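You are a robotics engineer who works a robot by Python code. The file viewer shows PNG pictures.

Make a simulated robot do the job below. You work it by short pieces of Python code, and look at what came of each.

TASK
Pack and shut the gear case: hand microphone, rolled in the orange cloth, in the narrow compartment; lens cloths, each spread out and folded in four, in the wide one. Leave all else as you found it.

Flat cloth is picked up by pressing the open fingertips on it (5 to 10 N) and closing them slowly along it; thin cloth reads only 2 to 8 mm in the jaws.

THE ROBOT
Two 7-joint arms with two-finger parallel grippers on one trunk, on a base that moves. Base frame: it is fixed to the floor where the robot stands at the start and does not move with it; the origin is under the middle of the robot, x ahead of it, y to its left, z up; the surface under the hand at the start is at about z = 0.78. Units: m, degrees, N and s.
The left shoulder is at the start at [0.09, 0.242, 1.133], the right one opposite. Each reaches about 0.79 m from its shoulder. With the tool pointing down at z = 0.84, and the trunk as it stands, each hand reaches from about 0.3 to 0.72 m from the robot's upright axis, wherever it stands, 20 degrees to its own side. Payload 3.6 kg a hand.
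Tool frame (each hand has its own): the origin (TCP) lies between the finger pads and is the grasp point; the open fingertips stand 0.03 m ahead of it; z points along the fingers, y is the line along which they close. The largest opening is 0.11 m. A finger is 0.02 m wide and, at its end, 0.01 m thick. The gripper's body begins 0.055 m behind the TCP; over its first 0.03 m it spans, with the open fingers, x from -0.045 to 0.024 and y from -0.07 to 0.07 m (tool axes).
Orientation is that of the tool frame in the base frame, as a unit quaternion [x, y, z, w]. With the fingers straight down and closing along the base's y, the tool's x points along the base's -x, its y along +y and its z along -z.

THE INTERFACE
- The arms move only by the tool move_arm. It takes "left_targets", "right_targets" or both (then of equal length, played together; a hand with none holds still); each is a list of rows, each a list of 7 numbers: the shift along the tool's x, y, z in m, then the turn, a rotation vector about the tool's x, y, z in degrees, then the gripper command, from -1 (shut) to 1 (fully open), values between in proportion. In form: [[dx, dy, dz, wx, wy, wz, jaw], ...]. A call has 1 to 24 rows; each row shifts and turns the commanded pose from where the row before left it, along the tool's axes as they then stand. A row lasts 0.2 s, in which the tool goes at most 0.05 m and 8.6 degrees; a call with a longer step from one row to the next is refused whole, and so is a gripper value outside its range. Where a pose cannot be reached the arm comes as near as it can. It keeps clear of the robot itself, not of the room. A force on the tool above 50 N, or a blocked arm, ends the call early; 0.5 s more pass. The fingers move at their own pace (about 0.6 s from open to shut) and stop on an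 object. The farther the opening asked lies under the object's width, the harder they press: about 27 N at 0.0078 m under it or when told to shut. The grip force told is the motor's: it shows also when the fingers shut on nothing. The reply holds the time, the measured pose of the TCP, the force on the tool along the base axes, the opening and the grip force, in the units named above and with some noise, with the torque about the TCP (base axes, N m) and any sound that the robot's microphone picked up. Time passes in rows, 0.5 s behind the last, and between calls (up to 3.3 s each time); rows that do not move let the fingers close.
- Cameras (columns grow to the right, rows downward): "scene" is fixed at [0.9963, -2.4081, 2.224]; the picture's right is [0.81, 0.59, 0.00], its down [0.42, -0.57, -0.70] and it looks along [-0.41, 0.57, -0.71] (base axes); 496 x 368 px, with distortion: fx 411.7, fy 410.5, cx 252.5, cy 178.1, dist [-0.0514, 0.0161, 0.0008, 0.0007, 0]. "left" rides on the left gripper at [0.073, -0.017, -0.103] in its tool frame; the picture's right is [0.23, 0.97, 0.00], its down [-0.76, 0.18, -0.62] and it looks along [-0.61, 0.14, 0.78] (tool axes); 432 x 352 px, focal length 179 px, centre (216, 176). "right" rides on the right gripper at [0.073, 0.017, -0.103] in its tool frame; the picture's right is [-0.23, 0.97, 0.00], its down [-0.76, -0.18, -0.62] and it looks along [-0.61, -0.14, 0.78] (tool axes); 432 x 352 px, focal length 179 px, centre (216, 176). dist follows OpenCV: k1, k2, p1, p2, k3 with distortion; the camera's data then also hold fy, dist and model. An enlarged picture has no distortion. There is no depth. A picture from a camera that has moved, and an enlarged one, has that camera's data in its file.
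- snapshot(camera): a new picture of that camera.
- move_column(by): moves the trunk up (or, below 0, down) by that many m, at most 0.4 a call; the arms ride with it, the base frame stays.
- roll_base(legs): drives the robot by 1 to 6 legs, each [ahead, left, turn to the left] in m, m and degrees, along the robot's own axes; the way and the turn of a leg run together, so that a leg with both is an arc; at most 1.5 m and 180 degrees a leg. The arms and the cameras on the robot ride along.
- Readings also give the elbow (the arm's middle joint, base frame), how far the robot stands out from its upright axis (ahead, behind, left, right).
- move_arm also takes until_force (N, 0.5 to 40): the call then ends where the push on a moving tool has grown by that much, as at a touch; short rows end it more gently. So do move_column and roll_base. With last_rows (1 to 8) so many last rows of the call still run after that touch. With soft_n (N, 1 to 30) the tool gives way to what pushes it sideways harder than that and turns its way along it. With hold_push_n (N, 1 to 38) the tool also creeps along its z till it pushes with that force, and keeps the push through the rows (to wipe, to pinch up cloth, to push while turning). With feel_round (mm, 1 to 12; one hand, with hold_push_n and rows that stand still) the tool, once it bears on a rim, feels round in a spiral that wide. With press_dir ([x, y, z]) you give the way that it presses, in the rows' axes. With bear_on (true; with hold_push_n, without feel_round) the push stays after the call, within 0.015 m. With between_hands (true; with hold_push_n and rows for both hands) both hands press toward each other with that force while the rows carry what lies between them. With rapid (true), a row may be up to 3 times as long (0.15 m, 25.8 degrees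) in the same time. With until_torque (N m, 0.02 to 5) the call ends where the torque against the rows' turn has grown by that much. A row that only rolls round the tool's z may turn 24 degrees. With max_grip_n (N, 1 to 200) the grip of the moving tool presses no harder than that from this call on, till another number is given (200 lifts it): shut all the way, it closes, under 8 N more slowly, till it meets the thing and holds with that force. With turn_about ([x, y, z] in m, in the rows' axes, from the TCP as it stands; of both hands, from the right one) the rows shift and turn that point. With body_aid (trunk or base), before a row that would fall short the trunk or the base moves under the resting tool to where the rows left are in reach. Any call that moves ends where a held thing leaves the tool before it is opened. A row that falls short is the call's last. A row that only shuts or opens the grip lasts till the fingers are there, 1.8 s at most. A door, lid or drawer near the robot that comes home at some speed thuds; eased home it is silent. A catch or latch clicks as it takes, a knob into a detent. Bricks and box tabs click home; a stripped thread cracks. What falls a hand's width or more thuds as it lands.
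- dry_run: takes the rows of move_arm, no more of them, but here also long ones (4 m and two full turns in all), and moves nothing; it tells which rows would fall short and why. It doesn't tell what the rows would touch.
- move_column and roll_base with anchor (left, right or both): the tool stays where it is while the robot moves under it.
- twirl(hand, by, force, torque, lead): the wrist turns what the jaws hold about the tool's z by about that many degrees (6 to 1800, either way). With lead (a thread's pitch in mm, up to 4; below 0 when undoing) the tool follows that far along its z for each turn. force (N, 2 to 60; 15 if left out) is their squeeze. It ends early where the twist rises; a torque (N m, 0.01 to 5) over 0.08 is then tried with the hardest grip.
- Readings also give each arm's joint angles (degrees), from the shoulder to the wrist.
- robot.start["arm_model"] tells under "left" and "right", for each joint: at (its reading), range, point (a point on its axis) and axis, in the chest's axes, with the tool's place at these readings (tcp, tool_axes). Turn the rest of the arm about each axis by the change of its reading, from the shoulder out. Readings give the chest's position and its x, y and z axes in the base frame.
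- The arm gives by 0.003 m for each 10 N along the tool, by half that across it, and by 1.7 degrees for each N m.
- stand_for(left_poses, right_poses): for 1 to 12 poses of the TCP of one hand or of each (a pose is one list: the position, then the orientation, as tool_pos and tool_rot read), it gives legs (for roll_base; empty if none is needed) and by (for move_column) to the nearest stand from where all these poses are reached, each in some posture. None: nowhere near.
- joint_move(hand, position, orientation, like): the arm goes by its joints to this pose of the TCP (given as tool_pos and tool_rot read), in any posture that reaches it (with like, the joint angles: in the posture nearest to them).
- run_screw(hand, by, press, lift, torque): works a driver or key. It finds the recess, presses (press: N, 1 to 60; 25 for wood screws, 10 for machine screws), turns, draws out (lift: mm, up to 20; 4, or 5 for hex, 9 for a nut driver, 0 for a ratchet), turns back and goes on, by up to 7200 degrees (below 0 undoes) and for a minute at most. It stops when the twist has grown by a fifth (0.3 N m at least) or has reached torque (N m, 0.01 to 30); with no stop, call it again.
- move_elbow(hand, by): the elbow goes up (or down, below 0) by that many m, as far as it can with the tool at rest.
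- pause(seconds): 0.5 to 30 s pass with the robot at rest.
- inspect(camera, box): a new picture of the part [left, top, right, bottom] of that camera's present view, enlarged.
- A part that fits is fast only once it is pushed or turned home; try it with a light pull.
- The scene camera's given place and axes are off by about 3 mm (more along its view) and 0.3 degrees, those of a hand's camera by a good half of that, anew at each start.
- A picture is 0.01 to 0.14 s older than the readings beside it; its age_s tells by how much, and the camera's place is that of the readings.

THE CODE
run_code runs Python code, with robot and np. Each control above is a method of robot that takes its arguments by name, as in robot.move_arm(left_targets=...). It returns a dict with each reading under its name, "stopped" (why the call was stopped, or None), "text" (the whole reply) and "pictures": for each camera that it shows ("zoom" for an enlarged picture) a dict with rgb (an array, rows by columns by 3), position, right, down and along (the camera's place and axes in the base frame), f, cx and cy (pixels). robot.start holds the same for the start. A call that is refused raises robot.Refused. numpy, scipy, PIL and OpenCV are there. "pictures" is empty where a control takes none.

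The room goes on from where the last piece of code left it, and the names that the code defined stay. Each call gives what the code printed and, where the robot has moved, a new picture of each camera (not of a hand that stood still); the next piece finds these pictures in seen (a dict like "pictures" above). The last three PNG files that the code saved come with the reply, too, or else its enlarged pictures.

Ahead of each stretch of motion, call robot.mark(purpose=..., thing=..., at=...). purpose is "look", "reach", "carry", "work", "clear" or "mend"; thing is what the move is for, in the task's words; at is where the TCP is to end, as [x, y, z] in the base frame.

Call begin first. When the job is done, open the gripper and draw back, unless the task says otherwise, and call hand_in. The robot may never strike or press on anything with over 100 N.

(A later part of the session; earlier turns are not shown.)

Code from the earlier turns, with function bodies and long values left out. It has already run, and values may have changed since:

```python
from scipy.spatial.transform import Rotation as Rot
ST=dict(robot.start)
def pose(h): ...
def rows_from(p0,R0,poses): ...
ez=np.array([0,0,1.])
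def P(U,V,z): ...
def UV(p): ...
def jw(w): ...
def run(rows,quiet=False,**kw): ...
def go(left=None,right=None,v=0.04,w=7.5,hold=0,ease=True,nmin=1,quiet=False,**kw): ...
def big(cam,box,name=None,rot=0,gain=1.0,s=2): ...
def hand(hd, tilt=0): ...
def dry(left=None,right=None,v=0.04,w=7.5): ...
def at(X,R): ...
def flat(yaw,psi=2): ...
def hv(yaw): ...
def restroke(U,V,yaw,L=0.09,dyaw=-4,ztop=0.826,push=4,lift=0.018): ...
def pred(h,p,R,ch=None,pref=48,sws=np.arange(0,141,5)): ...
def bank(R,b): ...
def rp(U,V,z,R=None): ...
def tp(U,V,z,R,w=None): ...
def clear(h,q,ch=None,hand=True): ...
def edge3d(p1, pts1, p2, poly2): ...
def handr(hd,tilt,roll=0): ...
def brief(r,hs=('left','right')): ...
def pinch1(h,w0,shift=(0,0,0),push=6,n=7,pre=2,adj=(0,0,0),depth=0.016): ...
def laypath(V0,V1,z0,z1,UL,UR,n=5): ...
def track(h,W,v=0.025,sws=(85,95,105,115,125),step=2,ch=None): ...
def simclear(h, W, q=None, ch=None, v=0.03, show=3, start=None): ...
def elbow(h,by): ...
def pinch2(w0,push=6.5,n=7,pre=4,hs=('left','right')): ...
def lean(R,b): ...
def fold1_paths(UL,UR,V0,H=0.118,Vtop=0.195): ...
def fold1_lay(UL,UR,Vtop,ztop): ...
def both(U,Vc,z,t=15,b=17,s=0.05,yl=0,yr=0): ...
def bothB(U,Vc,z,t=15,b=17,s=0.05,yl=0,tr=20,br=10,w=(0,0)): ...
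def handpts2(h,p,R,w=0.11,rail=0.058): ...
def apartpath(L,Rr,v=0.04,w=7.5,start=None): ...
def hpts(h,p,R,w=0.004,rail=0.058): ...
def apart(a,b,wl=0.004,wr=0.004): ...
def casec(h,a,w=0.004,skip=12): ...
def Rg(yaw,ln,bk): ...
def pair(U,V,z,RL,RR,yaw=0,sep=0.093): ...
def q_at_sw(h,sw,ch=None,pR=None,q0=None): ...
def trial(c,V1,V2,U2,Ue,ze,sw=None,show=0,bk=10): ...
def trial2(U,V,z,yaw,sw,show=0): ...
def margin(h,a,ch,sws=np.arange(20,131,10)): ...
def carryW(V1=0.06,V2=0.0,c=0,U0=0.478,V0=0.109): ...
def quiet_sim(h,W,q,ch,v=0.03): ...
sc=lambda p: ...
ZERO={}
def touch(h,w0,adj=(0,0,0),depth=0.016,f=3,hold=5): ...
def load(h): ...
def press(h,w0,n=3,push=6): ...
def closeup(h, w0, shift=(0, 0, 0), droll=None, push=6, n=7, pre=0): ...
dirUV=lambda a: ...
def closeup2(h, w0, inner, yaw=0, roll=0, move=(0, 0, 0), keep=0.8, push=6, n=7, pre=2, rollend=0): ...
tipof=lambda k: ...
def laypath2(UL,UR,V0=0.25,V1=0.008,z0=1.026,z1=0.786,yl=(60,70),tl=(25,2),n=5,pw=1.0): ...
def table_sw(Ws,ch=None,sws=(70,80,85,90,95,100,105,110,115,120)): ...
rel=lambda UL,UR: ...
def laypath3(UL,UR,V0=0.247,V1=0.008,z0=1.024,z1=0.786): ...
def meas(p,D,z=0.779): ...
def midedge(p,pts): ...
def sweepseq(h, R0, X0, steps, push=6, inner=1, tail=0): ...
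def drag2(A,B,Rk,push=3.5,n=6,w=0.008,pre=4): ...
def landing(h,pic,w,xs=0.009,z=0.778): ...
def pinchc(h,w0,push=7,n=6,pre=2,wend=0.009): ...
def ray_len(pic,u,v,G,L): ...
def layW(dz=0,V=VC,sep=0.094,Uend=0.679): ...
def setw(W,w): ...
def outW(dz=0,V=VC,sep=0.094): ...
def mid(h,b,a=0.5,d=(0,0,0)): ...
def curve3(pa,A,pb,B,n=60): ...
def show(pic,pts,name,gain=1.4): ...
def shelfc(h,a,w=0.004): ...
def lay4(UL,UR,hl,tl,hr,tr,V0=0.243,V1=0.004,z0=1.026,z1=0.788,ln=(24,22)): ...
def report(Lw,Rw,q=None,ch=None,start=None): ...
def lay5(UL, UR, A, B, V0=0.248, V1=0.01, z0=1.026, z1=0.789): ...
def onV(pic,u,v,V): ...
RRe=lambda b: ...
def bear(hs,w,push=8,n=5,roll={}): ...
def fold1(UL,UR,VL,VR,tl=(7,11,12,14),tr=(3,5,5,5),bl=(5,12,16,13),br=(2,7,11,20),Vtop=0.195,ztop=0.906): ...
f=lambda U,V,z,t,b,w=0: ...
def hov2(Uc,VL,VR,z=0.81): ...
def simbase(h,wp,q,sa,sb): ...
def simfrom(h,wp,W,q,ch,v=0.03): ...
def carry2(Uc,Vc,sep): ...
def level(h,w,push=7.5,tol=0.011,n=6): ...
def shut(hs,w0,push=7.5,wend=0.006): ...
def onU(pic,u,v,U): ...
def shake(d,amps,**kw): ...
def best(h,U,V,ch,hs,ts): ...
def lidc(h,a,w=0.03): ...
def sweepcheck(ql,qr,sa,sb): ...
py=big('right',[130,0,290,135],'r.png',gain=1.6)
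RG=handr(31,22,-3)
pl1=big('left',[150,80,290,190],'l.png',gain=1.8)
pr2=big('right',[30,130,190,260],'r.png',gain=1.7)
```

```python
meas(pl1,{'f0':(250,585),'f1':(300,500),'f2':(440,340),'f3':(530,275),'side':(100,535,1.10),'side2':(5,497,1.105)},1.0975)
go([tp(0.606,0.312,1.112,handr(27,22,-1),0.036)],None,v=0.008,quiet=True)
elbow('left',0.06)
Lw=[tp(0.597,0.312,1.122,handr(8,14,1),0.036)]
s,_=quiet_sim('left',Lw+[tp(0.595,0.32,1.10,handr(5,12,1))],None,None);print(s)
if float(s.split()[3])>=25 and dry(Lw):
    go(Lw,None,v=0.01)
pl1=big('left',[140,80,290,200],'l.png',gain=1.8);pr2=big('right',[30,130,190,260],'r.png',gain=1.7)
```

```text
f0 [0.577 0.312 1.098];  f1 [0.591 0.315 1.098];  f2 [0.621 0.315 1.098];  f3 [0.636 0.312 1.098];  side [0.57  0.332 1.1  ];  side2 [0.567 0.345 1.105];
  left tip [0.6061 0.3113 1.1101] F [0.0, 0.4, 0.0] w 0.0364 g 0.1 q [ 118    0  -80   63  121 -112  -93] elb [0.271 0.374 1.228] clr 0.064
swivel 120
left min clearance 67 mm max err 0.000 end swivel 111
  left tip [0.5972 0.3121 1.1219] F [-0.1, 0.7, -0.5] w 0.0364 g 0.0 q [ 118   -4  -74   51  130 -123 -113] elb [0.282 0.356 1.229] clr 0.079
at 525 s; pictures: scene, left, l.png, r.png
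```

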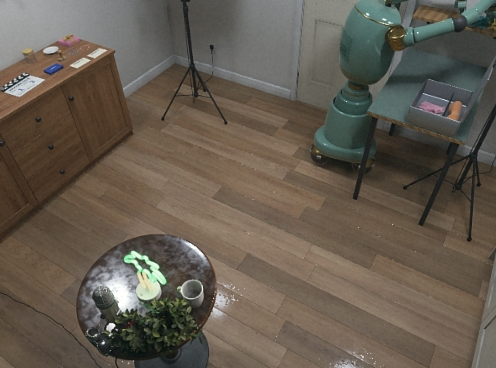

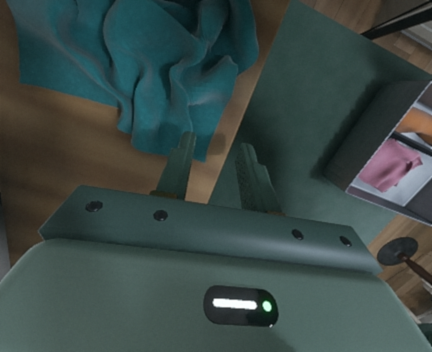

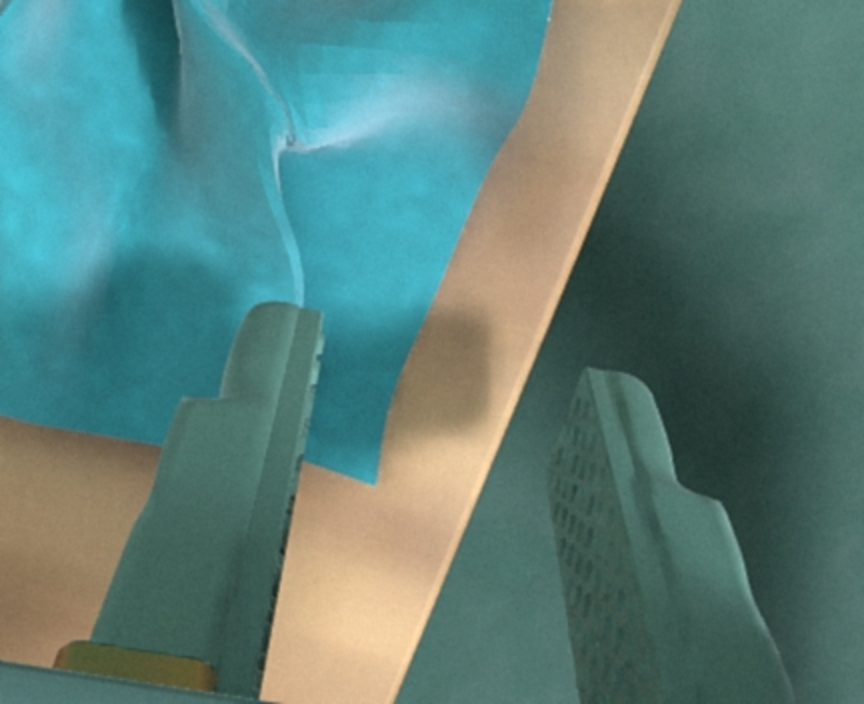

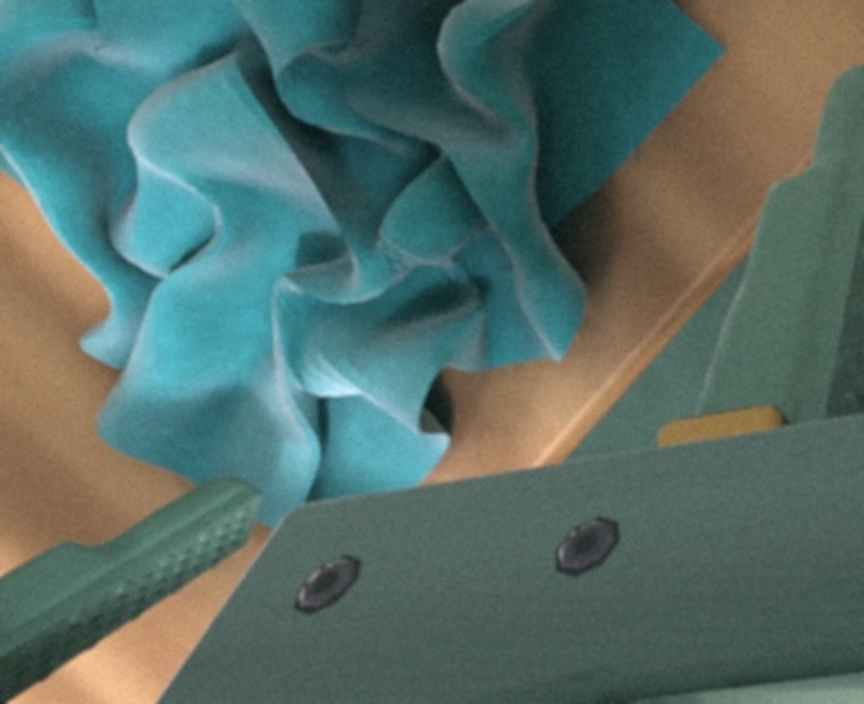

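```python
meas(pl1,{'FL':(376,486),'f1':(395,385),'f2':(435,300),'f3':(490,175),'side':(303,461),'side2':(160,445,1.104),'shelf':(480,485,1.096)},1.0975)
curve3(pl1,[(302,300),(295,245),(282,190)],pr2,[(303,505),(318,465),(318,430),(303,395),(285,350)])
landing('left',pl1,0.036,xs=-0.009,z=1.098)
```

```text
FL [0.57  0.314 1.098];  f1 [0.589 0.317 1.098];  f2 [0.605 0.315 1.098];  f3 [0.626 0.314 1.098];  side [0.57  0.327 1.098];  side2 [0.567 0.351 1.104];  shelf [0.576 0.296 1.096];
   (302, 300) [0.5991 0.3357 1.1077] 0.0001 15
   (295, 245) [0.6069 0.3389 1.11  ] 0.0001 26
   (282, 190) [0.614  0.3428 1.1135] 0.0001 37
 lands [0.5855 0.3327] px [298. 371.] +5mm V [270. 361.]
 lands [0.5916 0.2892] px [549. 424.] +5mm V [522. 414.]
at 525 s; pictures: none, as the robot has not moved
```

```python
RG=handr(2,12,1.5)
Lw=[tp(0.604,0.312,1.106,RG,0.028),tp(0.604,0.320,1.1035,RG,0.028)]
s,_=quiet_sim('left',Lw,None,None);print(s)
if dry(Lw):
    go(Lw,None,v=0.007,hold=2,quiet=True)
    ZERO['left']=(np.array(ST['left_force'],float),np.array(ST['left_torque'],float))
    y=bear(('left',),0.028,push=7,n=6)
    pl1=big('left',[150,90,290,200],'l.png',gain=1.8)
```

```text
left min clearance 66 mm max err 0.000 end swivel 109
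  F tool [ 4.  -1.4 -8.1] T [ 0.041  0.102 -0.066] load at tool y = 0.0000 (fingers at +-0.0181) tip [0.6034 0.3207 1.0974]
at 528 s; pictures: scene, left, l.png
```

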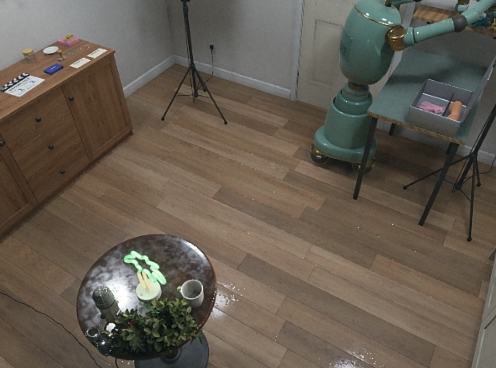

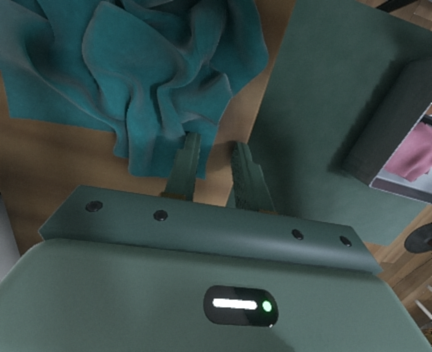

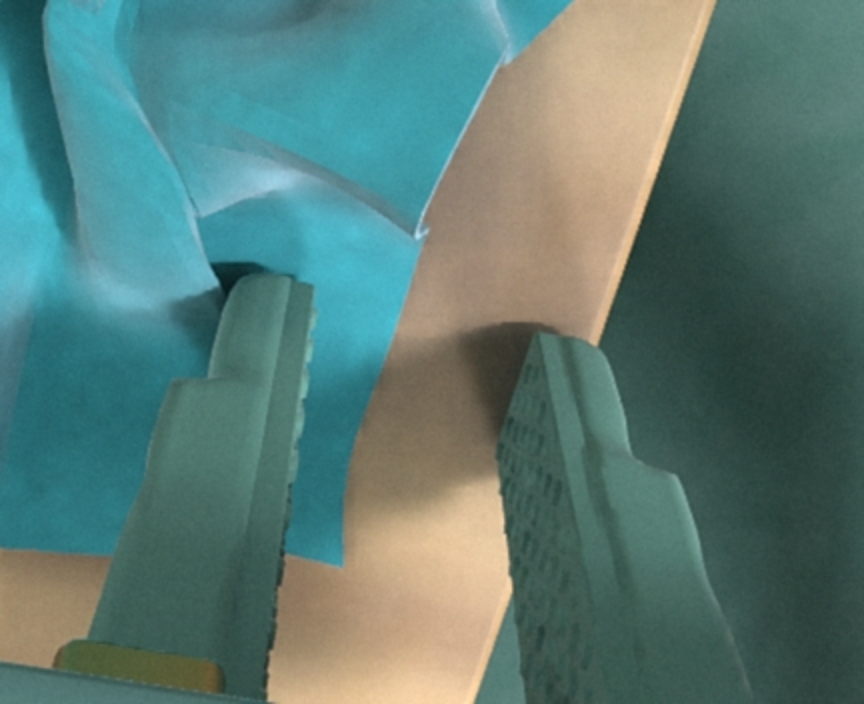

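```python
p,R=pose('left');tip0=tipof((p,R));yv=R.apply([0,1,0]);yv[2]=0;yv/=np.linalg.norm(yv);ax=np.cross(ez,yv)
Rk=Rot.from_rotvec(ax*np.radians(-2))*R
PO_=[(at(tip0,Rk),Rk,jw(0.028))]+[(at(tip0+yv*(0.028-w)/2+yv*0.003*(0.028-w)/0.016,Rk),Rk,jw(w)) for w in(0.024,0.020,0.016,0.012)]
run({'left':rows_from(p,R,PO_)},hold_push_n=4,press_dir=[float(x) for x in R.inv().apply([0,0,-1])])
pl1=big('left',[150,90,290,200],'l.png',gain=1.8);pr2=big('right',[30,130,190,260],'r.png',gain=1.7)
```

```text
left tip [0.6037 0.3099 1.0982] F [-0.4, 1.8, 3.7] w 0.0123 g 0.0 q [ 115   -6  -73   48  129 -123 -121] elb [0.29  0.351 1.212] clr 0.063
at 530 s; pictures: scene, left, l.png, r.png
```

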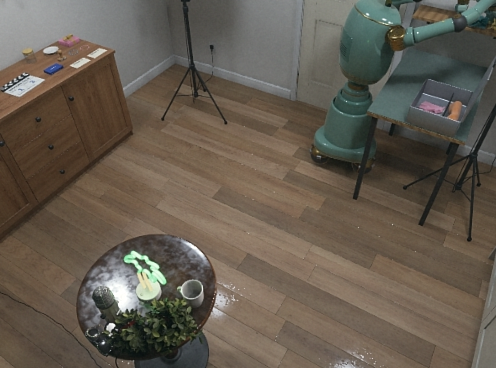

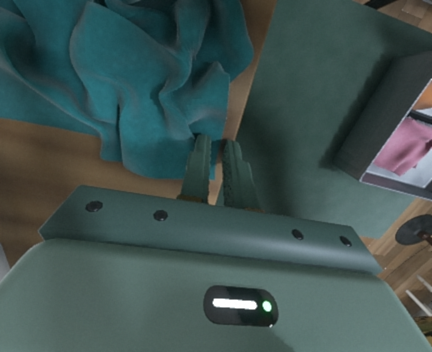

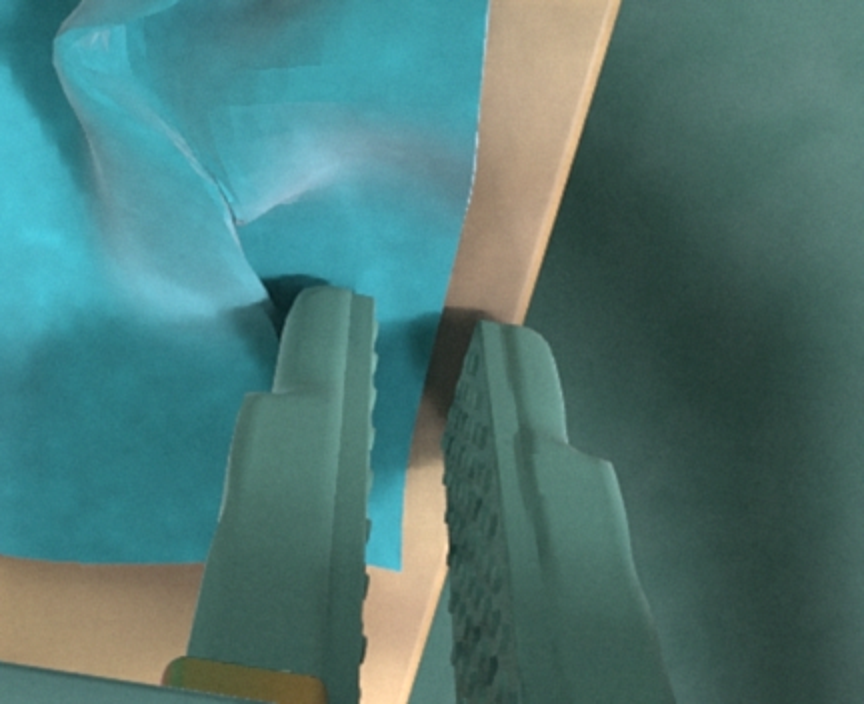

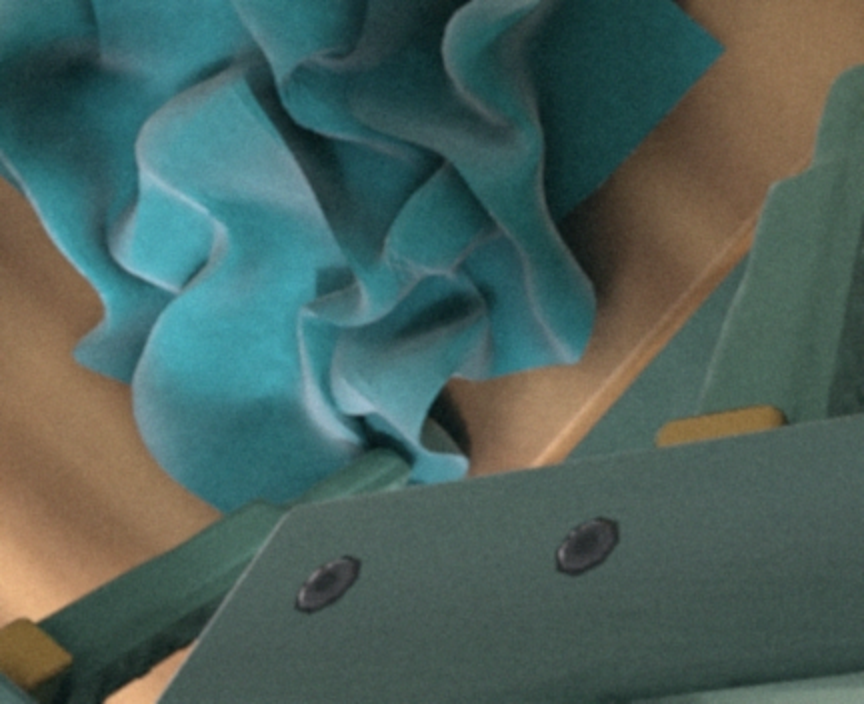

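```python
RG=handr(2,12,-5)
Lw=[tp(0.602,0.311,1.110,RG,0.012),tp(0.597,0.321,1.113,RG,0.012),tp(0.594,0.326,1.106,RG,0.012)]
s,_=quiet_sim('left',Lw+[tp(0.59,0.365,1.10,RG,0.012)],None,None);print(s)
if float(s.split()[3])>=25 and dry(Lw+[tp(0.59,0.365,1.10,RG,0.012)]):
    go(Lw,None,v=0.008,quiet=True)
    drag2((-0.004,0.036),None,pose('left')[1],push=3.5,n=7,w=0.012,pre=4)
pl1=big('left',[160,90,320,220],'l.png',gain=1.8);pr2=big('right',[30,130,190,260],'r.png',gain=1.7)
```

```text
left min clearance 57 mm max err 0.000 end swivel 97
  left tip [0.5897 0.3606 1.0995] F [0.3, -0.8, 3.6] w 0.0118 g 0.0 q [ 113    0  -69   45  131 -125 -126] elb [0.276 0.378 1.204] clr 0.059
at 534 s; pictures: scene, left, l.png, r.png
```

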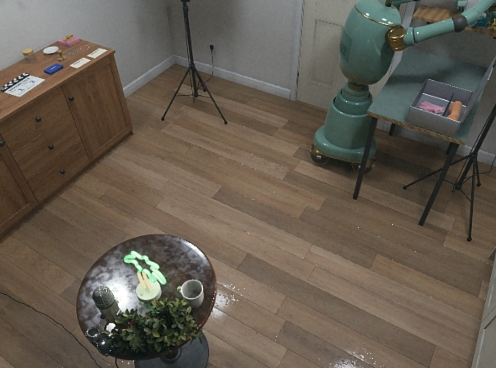

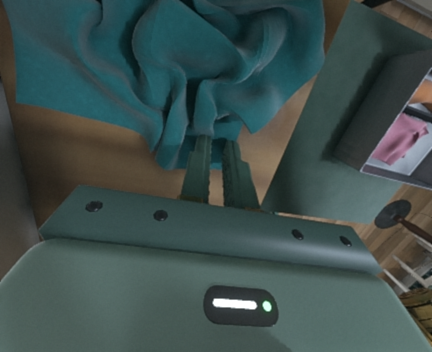

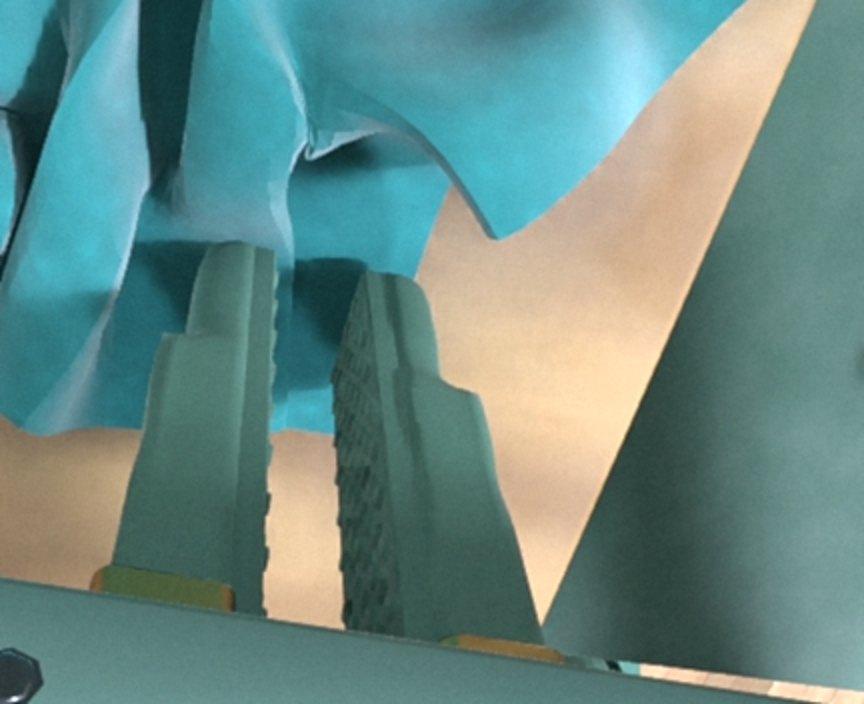

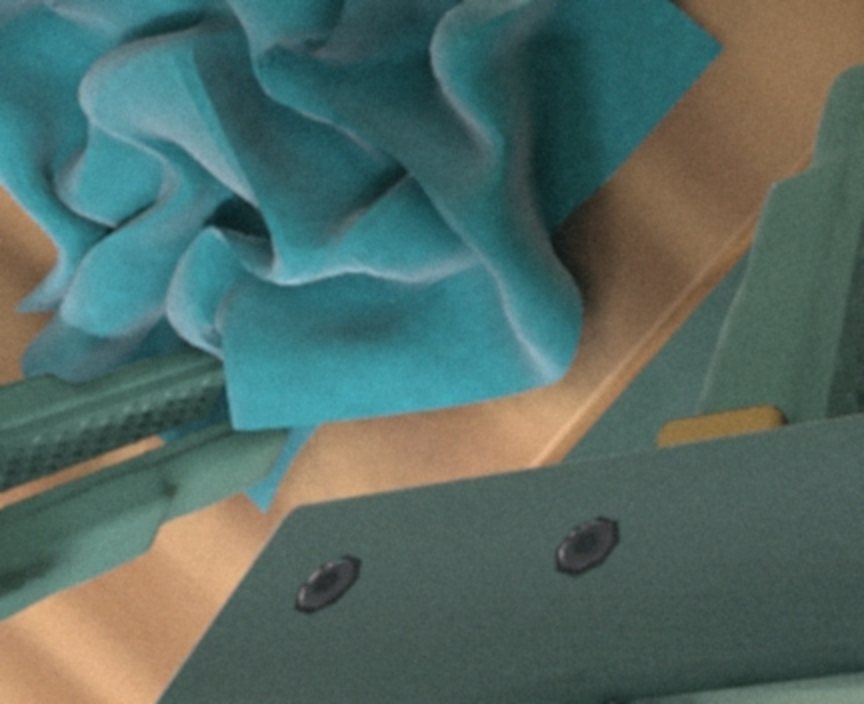

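```python
meas(pl1,{'edge':(420,265),'edge2':(445,195),'lip':(290,300,1.101),'lip2':(285,425,1.101),'side':(330,432)},1.0975)
meas(pr2,{'corner':(265,513),'edge':(315,428)},1.0975)
landing('left',pl1,0.012,xs=-0.009,z=1.0975)
```

```text
edge [0.599 0.344 1.098];  edge2 [0.61  0.344 1.098];  lip [0.59  0.364 1.101];  lip2 [0.569 0.359 1.101];  side [0.568 0.35  1.098];
  corner [0.567 0.342 1.098];  edge [0.596 0.346 1.098];
 lands [0.5805 0.37  ] px [234. 341.] +5mm V [204. 335.]
 lands [0.5812 0.3501] px [353. 361.] +5mm V [324. 355.]
at 534 s; pictures: none, as the robot has not moved
```

```python
def rolled(h,steps,push=4):
    # steps: (opening, V of the +V finger's face, roll); heading 2, tilt 12
    p,R=pose(h);t=UV(tipof((p,R)));PO_=[]
    for w,Vi,ro,dz in steps:
        Rk=handr(2,12,ro);PO_.append((at(P(t[0],Vi-w/2,t[2]+dz),Rk),Rk,jw(w)))
    return run({h:rows_from(p,R,PO_)},hold_push_n=push,press_dir=[float(x) for x in R.inv().apply([0,0,-1])])
Vi=0.3606+0.006
rolled('left',[(0.012,Vi,2,0),(0.012,Vi,9,0),(0.012,Vi,11,0),(0.012,Vi,11,0),(0.018,Vi,9,0),(0.025,Vi,7,0),(0.031,Vi,6,0),(0.037,Vi,5.2,0),(0.043,Vi,4.6,0)])
pl1=big('left',[150,90,310,220],'l.png',gain=1.8);pr2=big('right',[30,130,190,260],'r.png',gain=1.7)
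```

```text
left tip [0.5899 0.3463 1.1007] F [0.0, 1.5, 4.4] w 0.0431 g 0.0 q [ 114   -1  -72   53  126 -126 -120] elb [0.277 0.373 1.21 ] clr 0.064
at 536 s; pictures: scene, left, l.png, r.png
```

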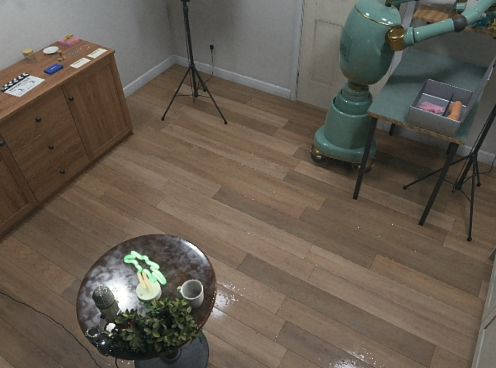

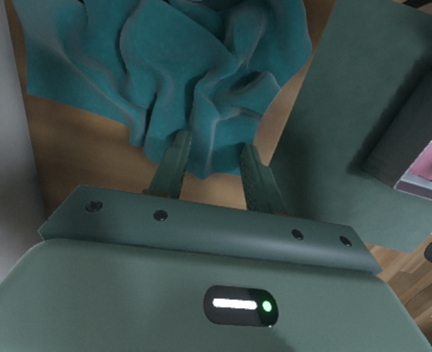

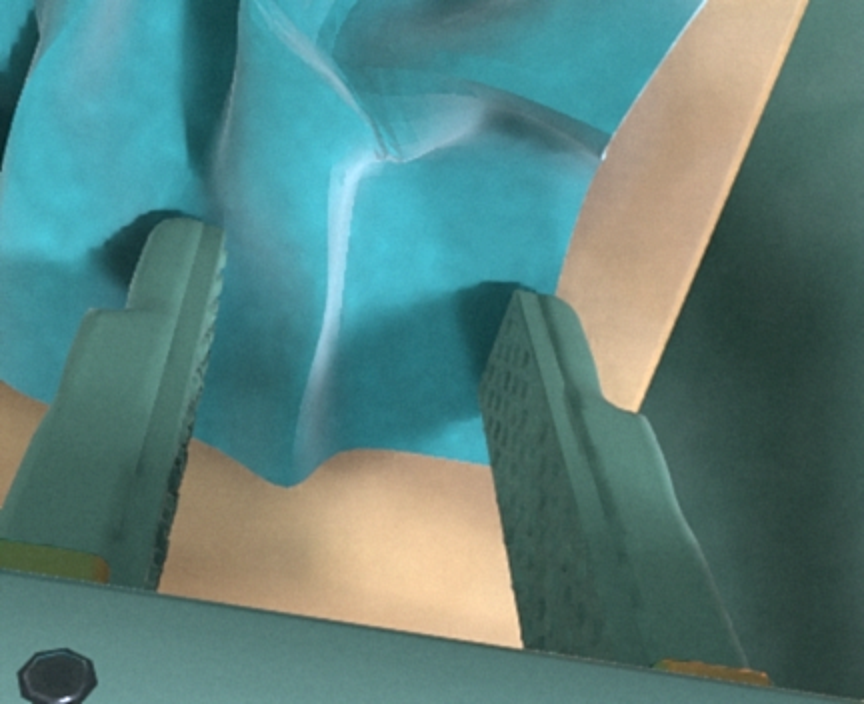

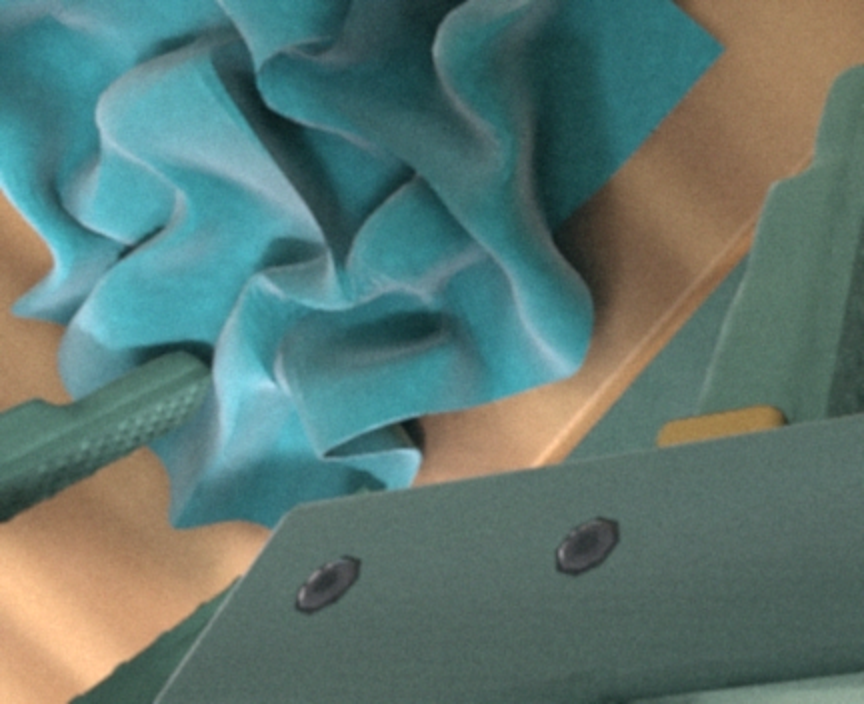

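```python
meas(pl1,{'edge':(562,280),'edge2':(590,185),'foot':(345,330),'foot2':(350,450),'side':(490,465)},1.0975)
RG=handr(2,10,1.5)
Lw=[tp(0.590,0.345,1.122,handr(2,11,3),0.040),tp(0.591,0.324,1.120,RG,0.031),tp(0.591,0.321,1.108,RG,0.031),tp(0.591,0.3235,1.1035,RG,0.031)]
s,_=quiet_sim('left',Lw,None,None);print(s)
if float(s.split()[3])>=25 and dry(Lw):
    go(Lw,None,v=0.01,hold=2,quiet=True)
    y=level('left',0.031,push=7,tol=0.009)
    pl1=big('left',[150,90,290,200],'l.png',gain=1.8)
```

```text
edge [0.601 0.316 1.098];  edge2 [0.616 0.317 1.098];  foot [0.584 0.347 1.098];  foot2 [0.564 0.341 1.098];  side [0.567 0.317 1.098];
left min clearance 66 mm max err 0.000 end swivel 108
  F tool [ 1.5 -0.1 -6.5] T [-0.009 -0.04   0.02 ] load at tool y = 0.0019 (fingers at +-0.0195) tip [0.5907 0.3226 1.0972]
at 539 s; pictures: scene, left, l.png
```

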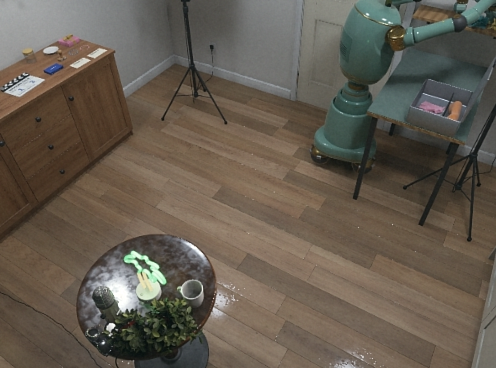

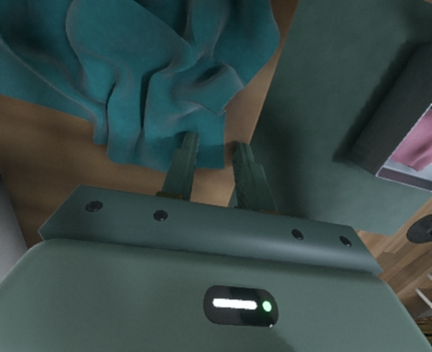

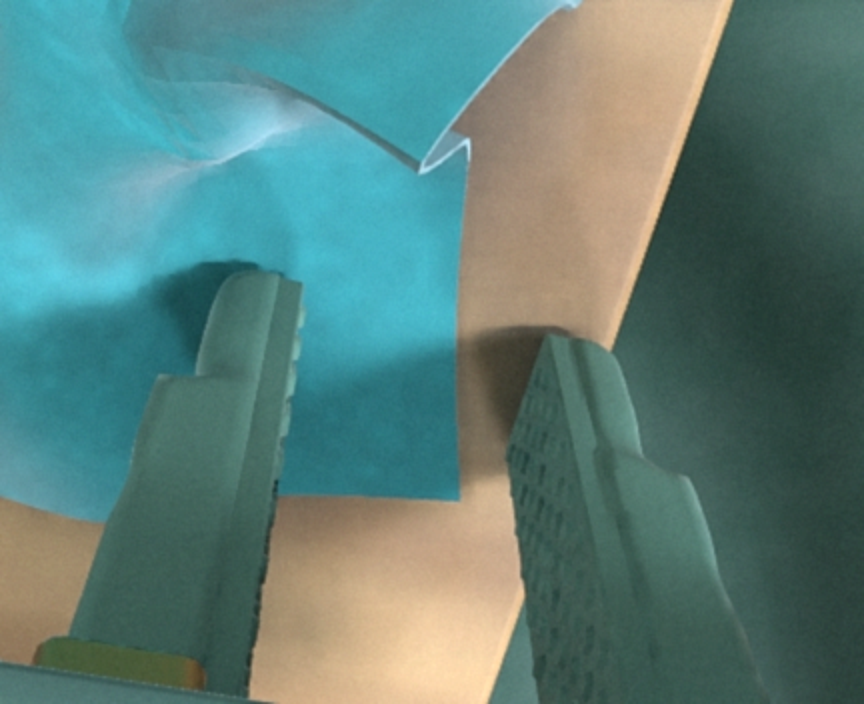

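```python
robot.mark(purpose="reach",thing="teal lens cloth",at=[float(x) for x in pose('left')[0]])
closeup2('left',0.031,-1,keep=0.85,push=7,pre=1)
pl1=big('left',[150,90,290,200],'l.png',gain=1.8);pr2=big('right',[30,60,230,260],'r.png',gain=1.7)
```

```text
left tip [0.5898 0.335  1.0974] F [1.1, -1.1, 8.2] w 0.0025 g 3.0 q [ 114   -3  -71   49  130 -128 -120] elb [0.284 0.363 1.209] clr 0.062
at 542 s; pictures: scene, left, l.png, r.png
```

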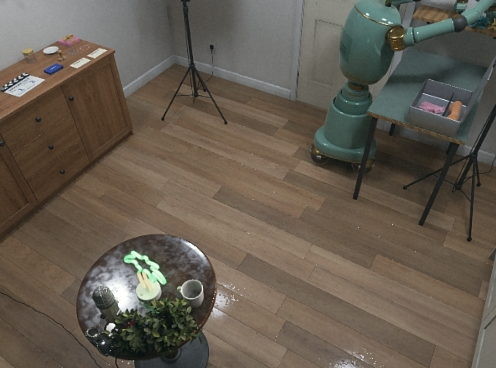

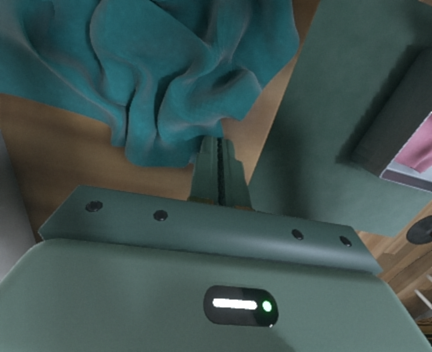

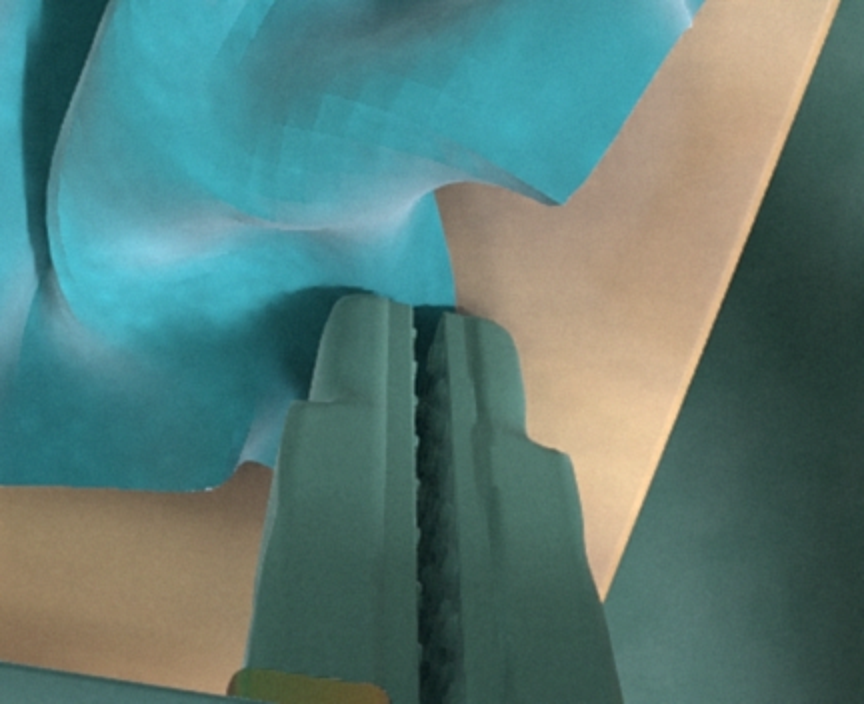

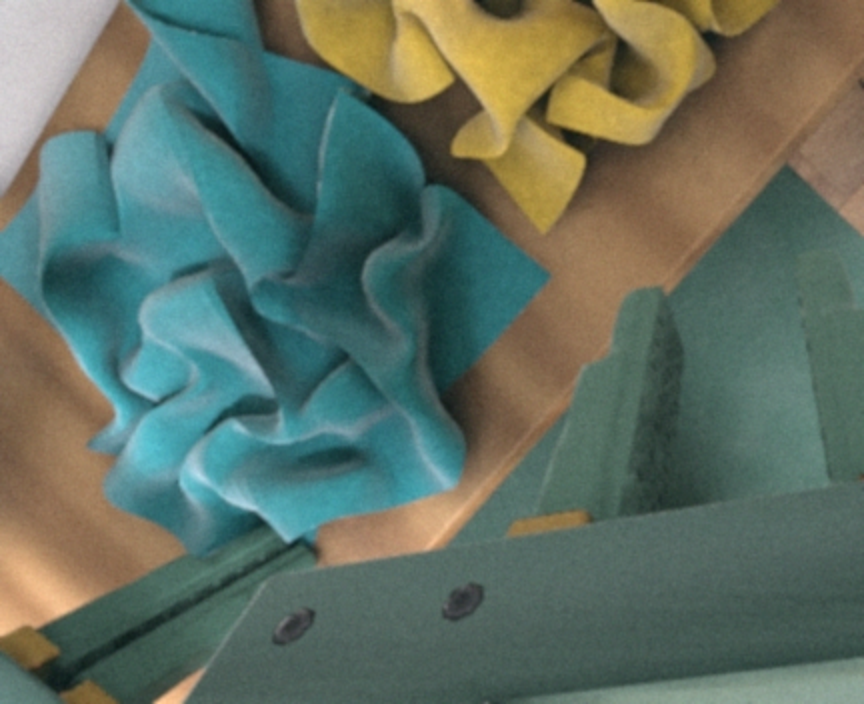

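```python
go([tp(0.58,0.328,1.118,hand(3,11),0)],None,v=0.01,hold=1)
pl1=big('left',[150,90,290,200],'l.png',gain=1.8);pr2=big('right',[30,130,190,260],'r.png',gain=1.7)
```

```text
STOPPED: stopped in row 4 (left hand): the held thing left the tool; the commanded pose is now the measured one
  left tip [0.5817 0.3299 1.1128] F [0.1, 0.5, -0.2] w 0.0 g 21.4 q [ 115   -2  -71   52  133 -129 -116] elb [0.277 0.37  1.217] clr 0.067
at 543 s; pictures: scene, left, l.png, r.png
```

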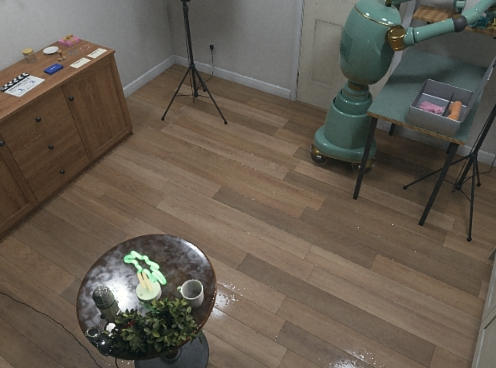

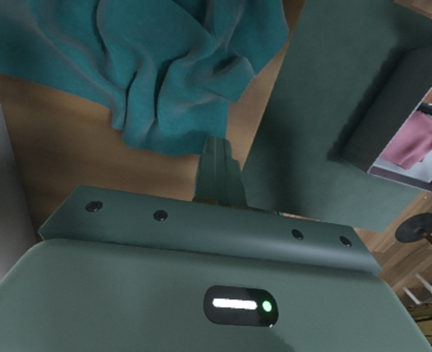

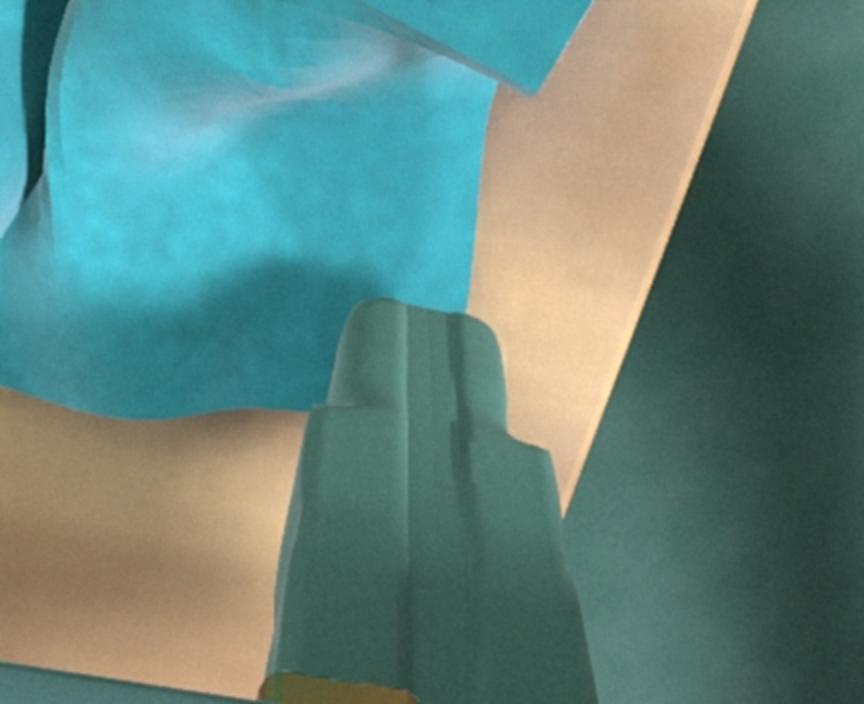

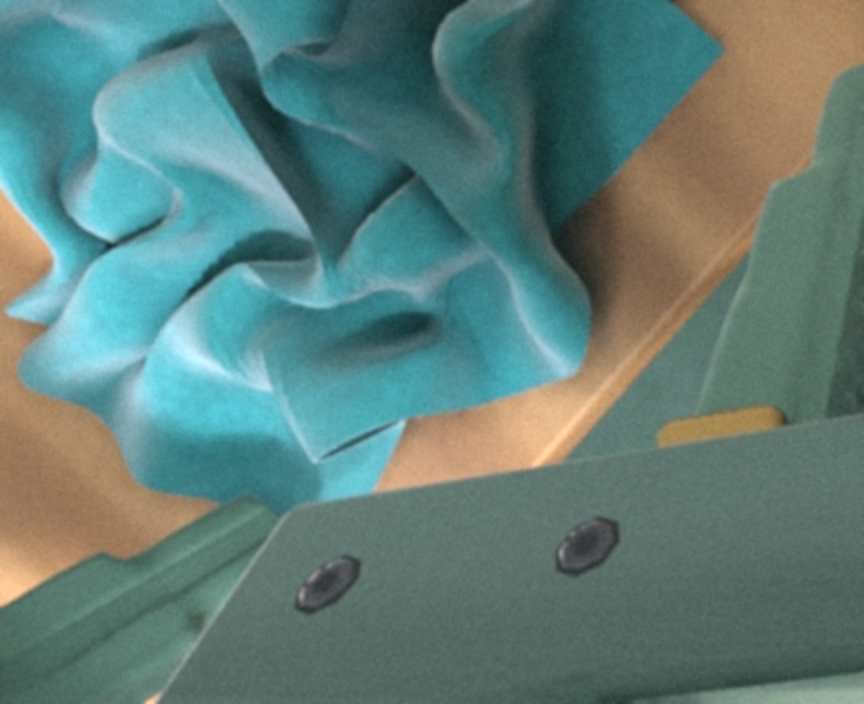

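```python
meas(pl1,{'edge':(468,310),'edge2':(490,120),'side':(310,409),'side2':(150,420),'fold':(300,110,1.10),'back':(60,250,1.10)},1.0975)
for tl in(0,2,4):
    Lw=[tp(0.595,0.335,1.108,handr(3,tl,0.8),0.04),tp(0.595,0.337,1.097,handr(3,tl,0.8),0.04),tp(0.595,0.345,1.097,handr(3,tl,0.8),0.04)]
    s,q=quiet_sim('left',Lw,None,None);print(tl,s,np.round(q),dry(Lw))
```

```text
edge [0.587 0.322 1.098];  edge2 [0.613 0.327 1.098];  side [0.566 0.341 1.098];  side2 [0.557 0.364 1.098];  fold [0.608 0.352 1.1  ];  back [0.581 0.38  1.1  ];
DRY 4 rows: left hand would fall short: row 3 (row 3: joint 2 at its end (1 is at the shoulder); short by 0.014 m and 3.0 degrees; no clear posture reaches the last pose from here; it does with the base 0.1 m ahead and 0.0 to the left; it does with the tool turned by [24.0, -18.0, 0.0] degrees about the base axes; with body_aid the robot looks for a place from which the rows are in reach)
0 left min clearance 71 mm max err 0.012 end swivel -116 [ 117.  -23.  -32.    9.   93. -141. -134.] False
2 left min clearance 69 mm max err 0.004 end swivel 96 [ 117.  -19.  -63.   15.  124. -138. -131.] True
4 left min clearance 67 mm max err 0.000 end swivel 104 [ 118.  -15.  -72.   22.  132. -134. -130.] True
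at 543 s; pictures: scene
```

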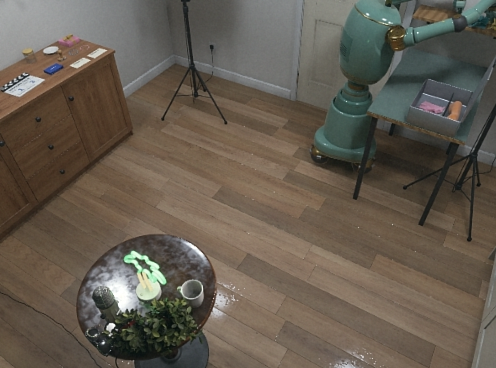

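```python
RG=handr(10,3,0.2)
Lw=[tp(0.582,0.339,1.108,RG,0.032),tp(0.582,0.3412,1.1015,RG,0.032)]
s,_=quiet_sim('left',Lw,None,None);print(s)
if float(s.split()[3])>=25 and dry(Lw):
    robot.mark(purpose="mend",thing="teal lens cloth",at=[float(x) for x in Lw[-1][0]])
    go(Lw[:1],None,v=0.008,w=4,hold=2,quiet=True)
    pl0=big('left',[150,90,290,200],'l0.png',gain=1.8);landing('left',pl0,0.032,xs=0,z=1.0975)
```

```text
left min clearance 70 mm max err 0.000 end swivel 108
 lands [0.5785 0.3584] px [274. 298.] +5mm V [240. 285.]
 lands [0.5852 0.3189] px [543. 356.] +5mm V [512. 343.]
at 544 s; pictures: scene, left, l0.png
```

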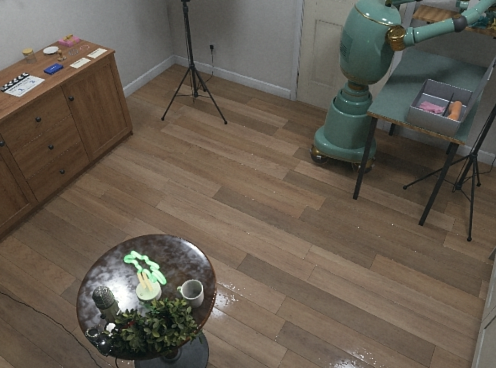

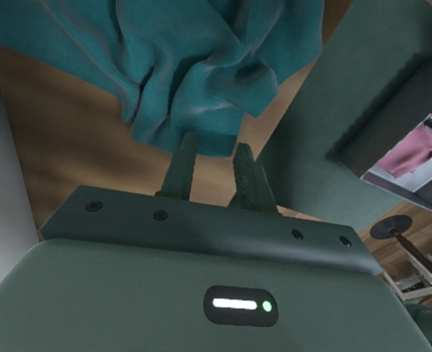

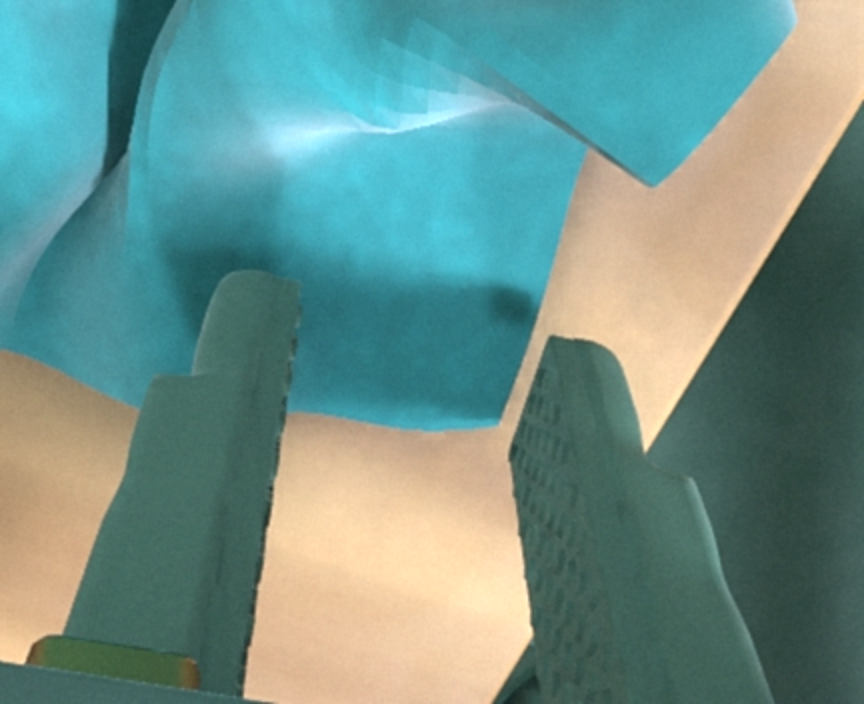

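```python
go([tp(0.585,0.3445,1.102,RG,0.032)],None,v=0.006,hold=2,quiet=True)
y=level('left',0.032,push=7.5,tol=0.009)
pl0=big('left',[150,90,290,200],'l0.png',gain=1.8)
shut(('left',),0.032,push=7.5,wend=0.006)
pl1=big('left',[150,90,290,200],'l.png',gain=1.8)
```

```text
F tool [ 2.5  0.1 -8.5] T [-0.052 -0.035 -0.023] load at tool y = 0.0059 (fingers at +-0.0199) tip [0.5847 0.3447 1.0959]
  left tip [0.5845 0.3443 1.0958] F [0.4, 0.2, 8.0] w 0.0017 g 27.2 q [ 117  -11  -74   30  137 -136 -116] elb [0.301 0.323 1.221] clr 0.066
at 550 s; pictures: scene, left, l0.png, l.png
```

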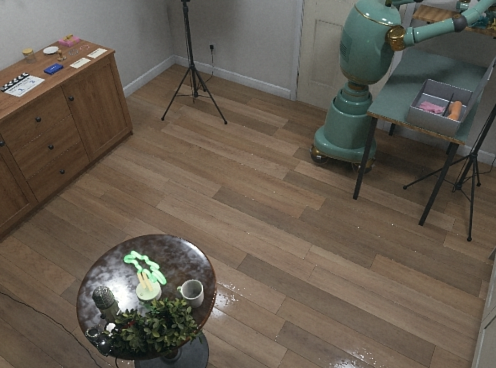

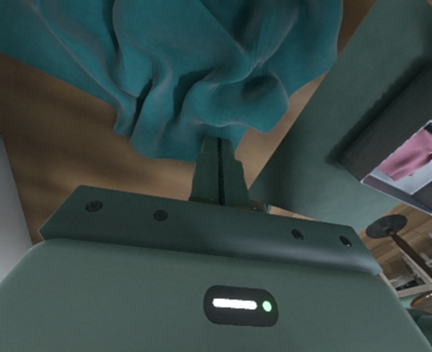

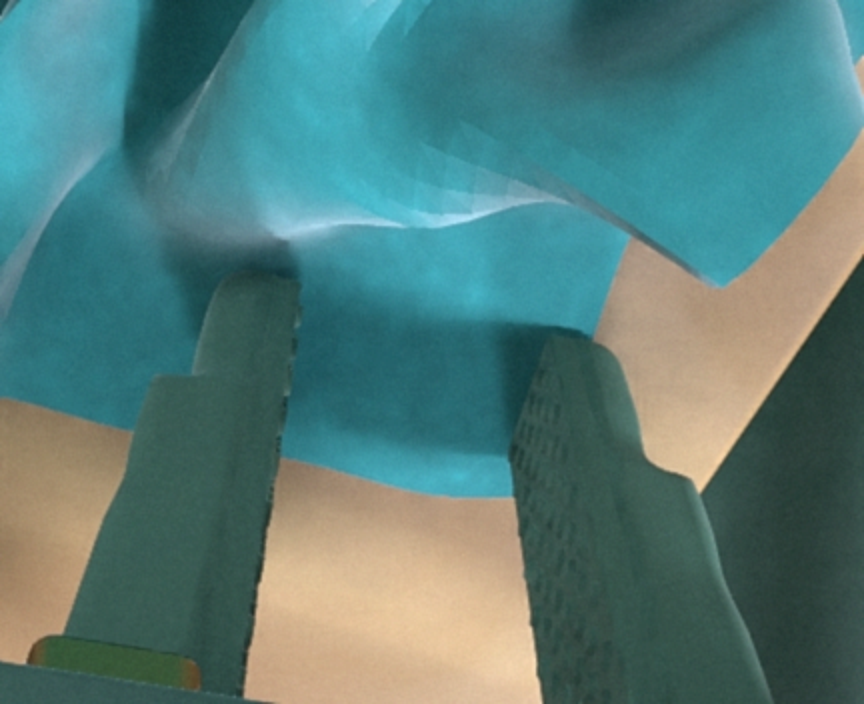

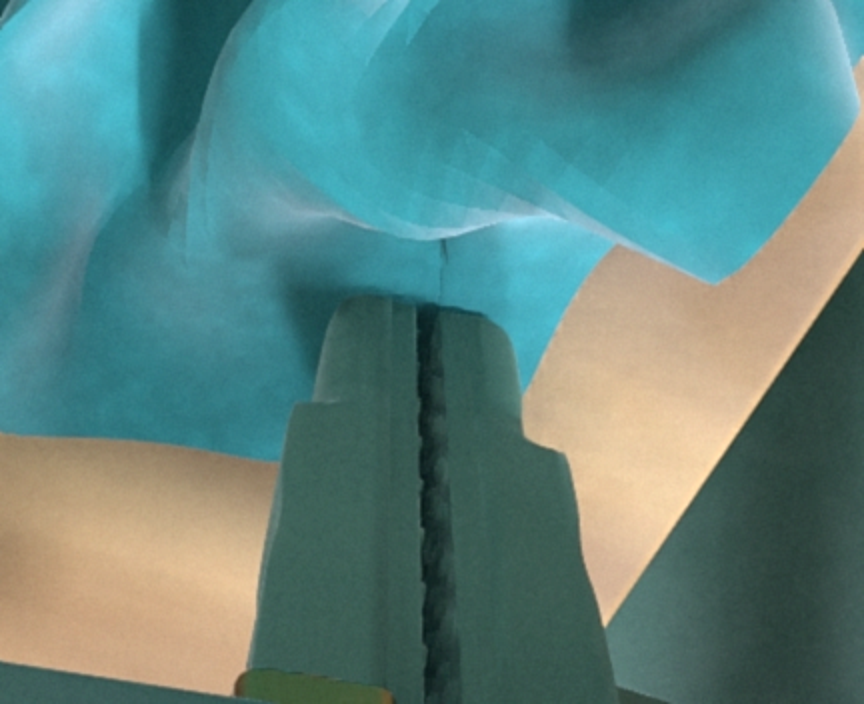

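```python
for hd,tl in((15,20),(25,20),(35,18),(35,22),(45,18)):
    g=tp(0.727,0.347,1.099,hand(hd,tl),0.034)
    print(hd,tl,margin('right',g,None,np.arange(60,151,10)),[round(apart(tp(U_,0.33,1.115,hand(5,tl2)),g,0.004,0.034),3) for U_,tl2 in((0.55,10),(0.54,14),(0.53,14),(0.53,22))])
```

```text
15 20 (-99, None) [np.float64(0.009), np.float64(0.02), np.float64(0.029), np.float64(0.049)]
25 20 (-99, None) [np.float64(0.013), np.float64(0.026), np.float64(0.034), np.float64(0.052)]
35 18 (-99, None) [np.float64(0.021), np.float64(0.039), np.float64(0.049), np.float64(0.066)]
35 22 (np.float64(9.058726232192384), np.int64(100)) [np.float64(0.014), np.float64(0.03), np.float64(0.039), np.float64(0.056)]
45 18 (np.float64(-10.399413752754626), np.int64(80)) [np.float64(0.028), np.float64(0.046), np.float64(0.056), np.float64(0.073)]
at 550 s; pictures: none, as the robot has not moved
```

```python
RG=handr(36,23,0)
Lw=[tp(0.57,0.338,1.112,hand(8,9),0),tp(0.54,0.33,1.118,hand(6,19),0)]
Rw=[tp(0.765,0.295,1.15,hand(48,27),0.033),tp(0.733,0.345,1.116,RG,0.033)]
s,_=quiet_sim('left',Lw,None,None);print(s)
if float(s.split()[3])>=25 and apartpath(Lw,Rw)>0.025 and dry(Lw,Rw):
    robot.mark(purpose="reach",thing="teal lens cloth",at=[float(x) for x in Rw[-1][0]])
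    go(Lw,Rw,v=0.015,hold=1)
    pr2=big('right',[140,70,290,200],'r.png',gain=1.7);pl1=big('left',[100,0,340,200],'l.png',gain=1.6)
    landing('right',pr2,0.033,xs=-0.009,z=1.0975)
```

```text
left min clearance 7 mm max err 0.000 end swivel 106
at 550 s; pictures: none, as the robot has not moved
```

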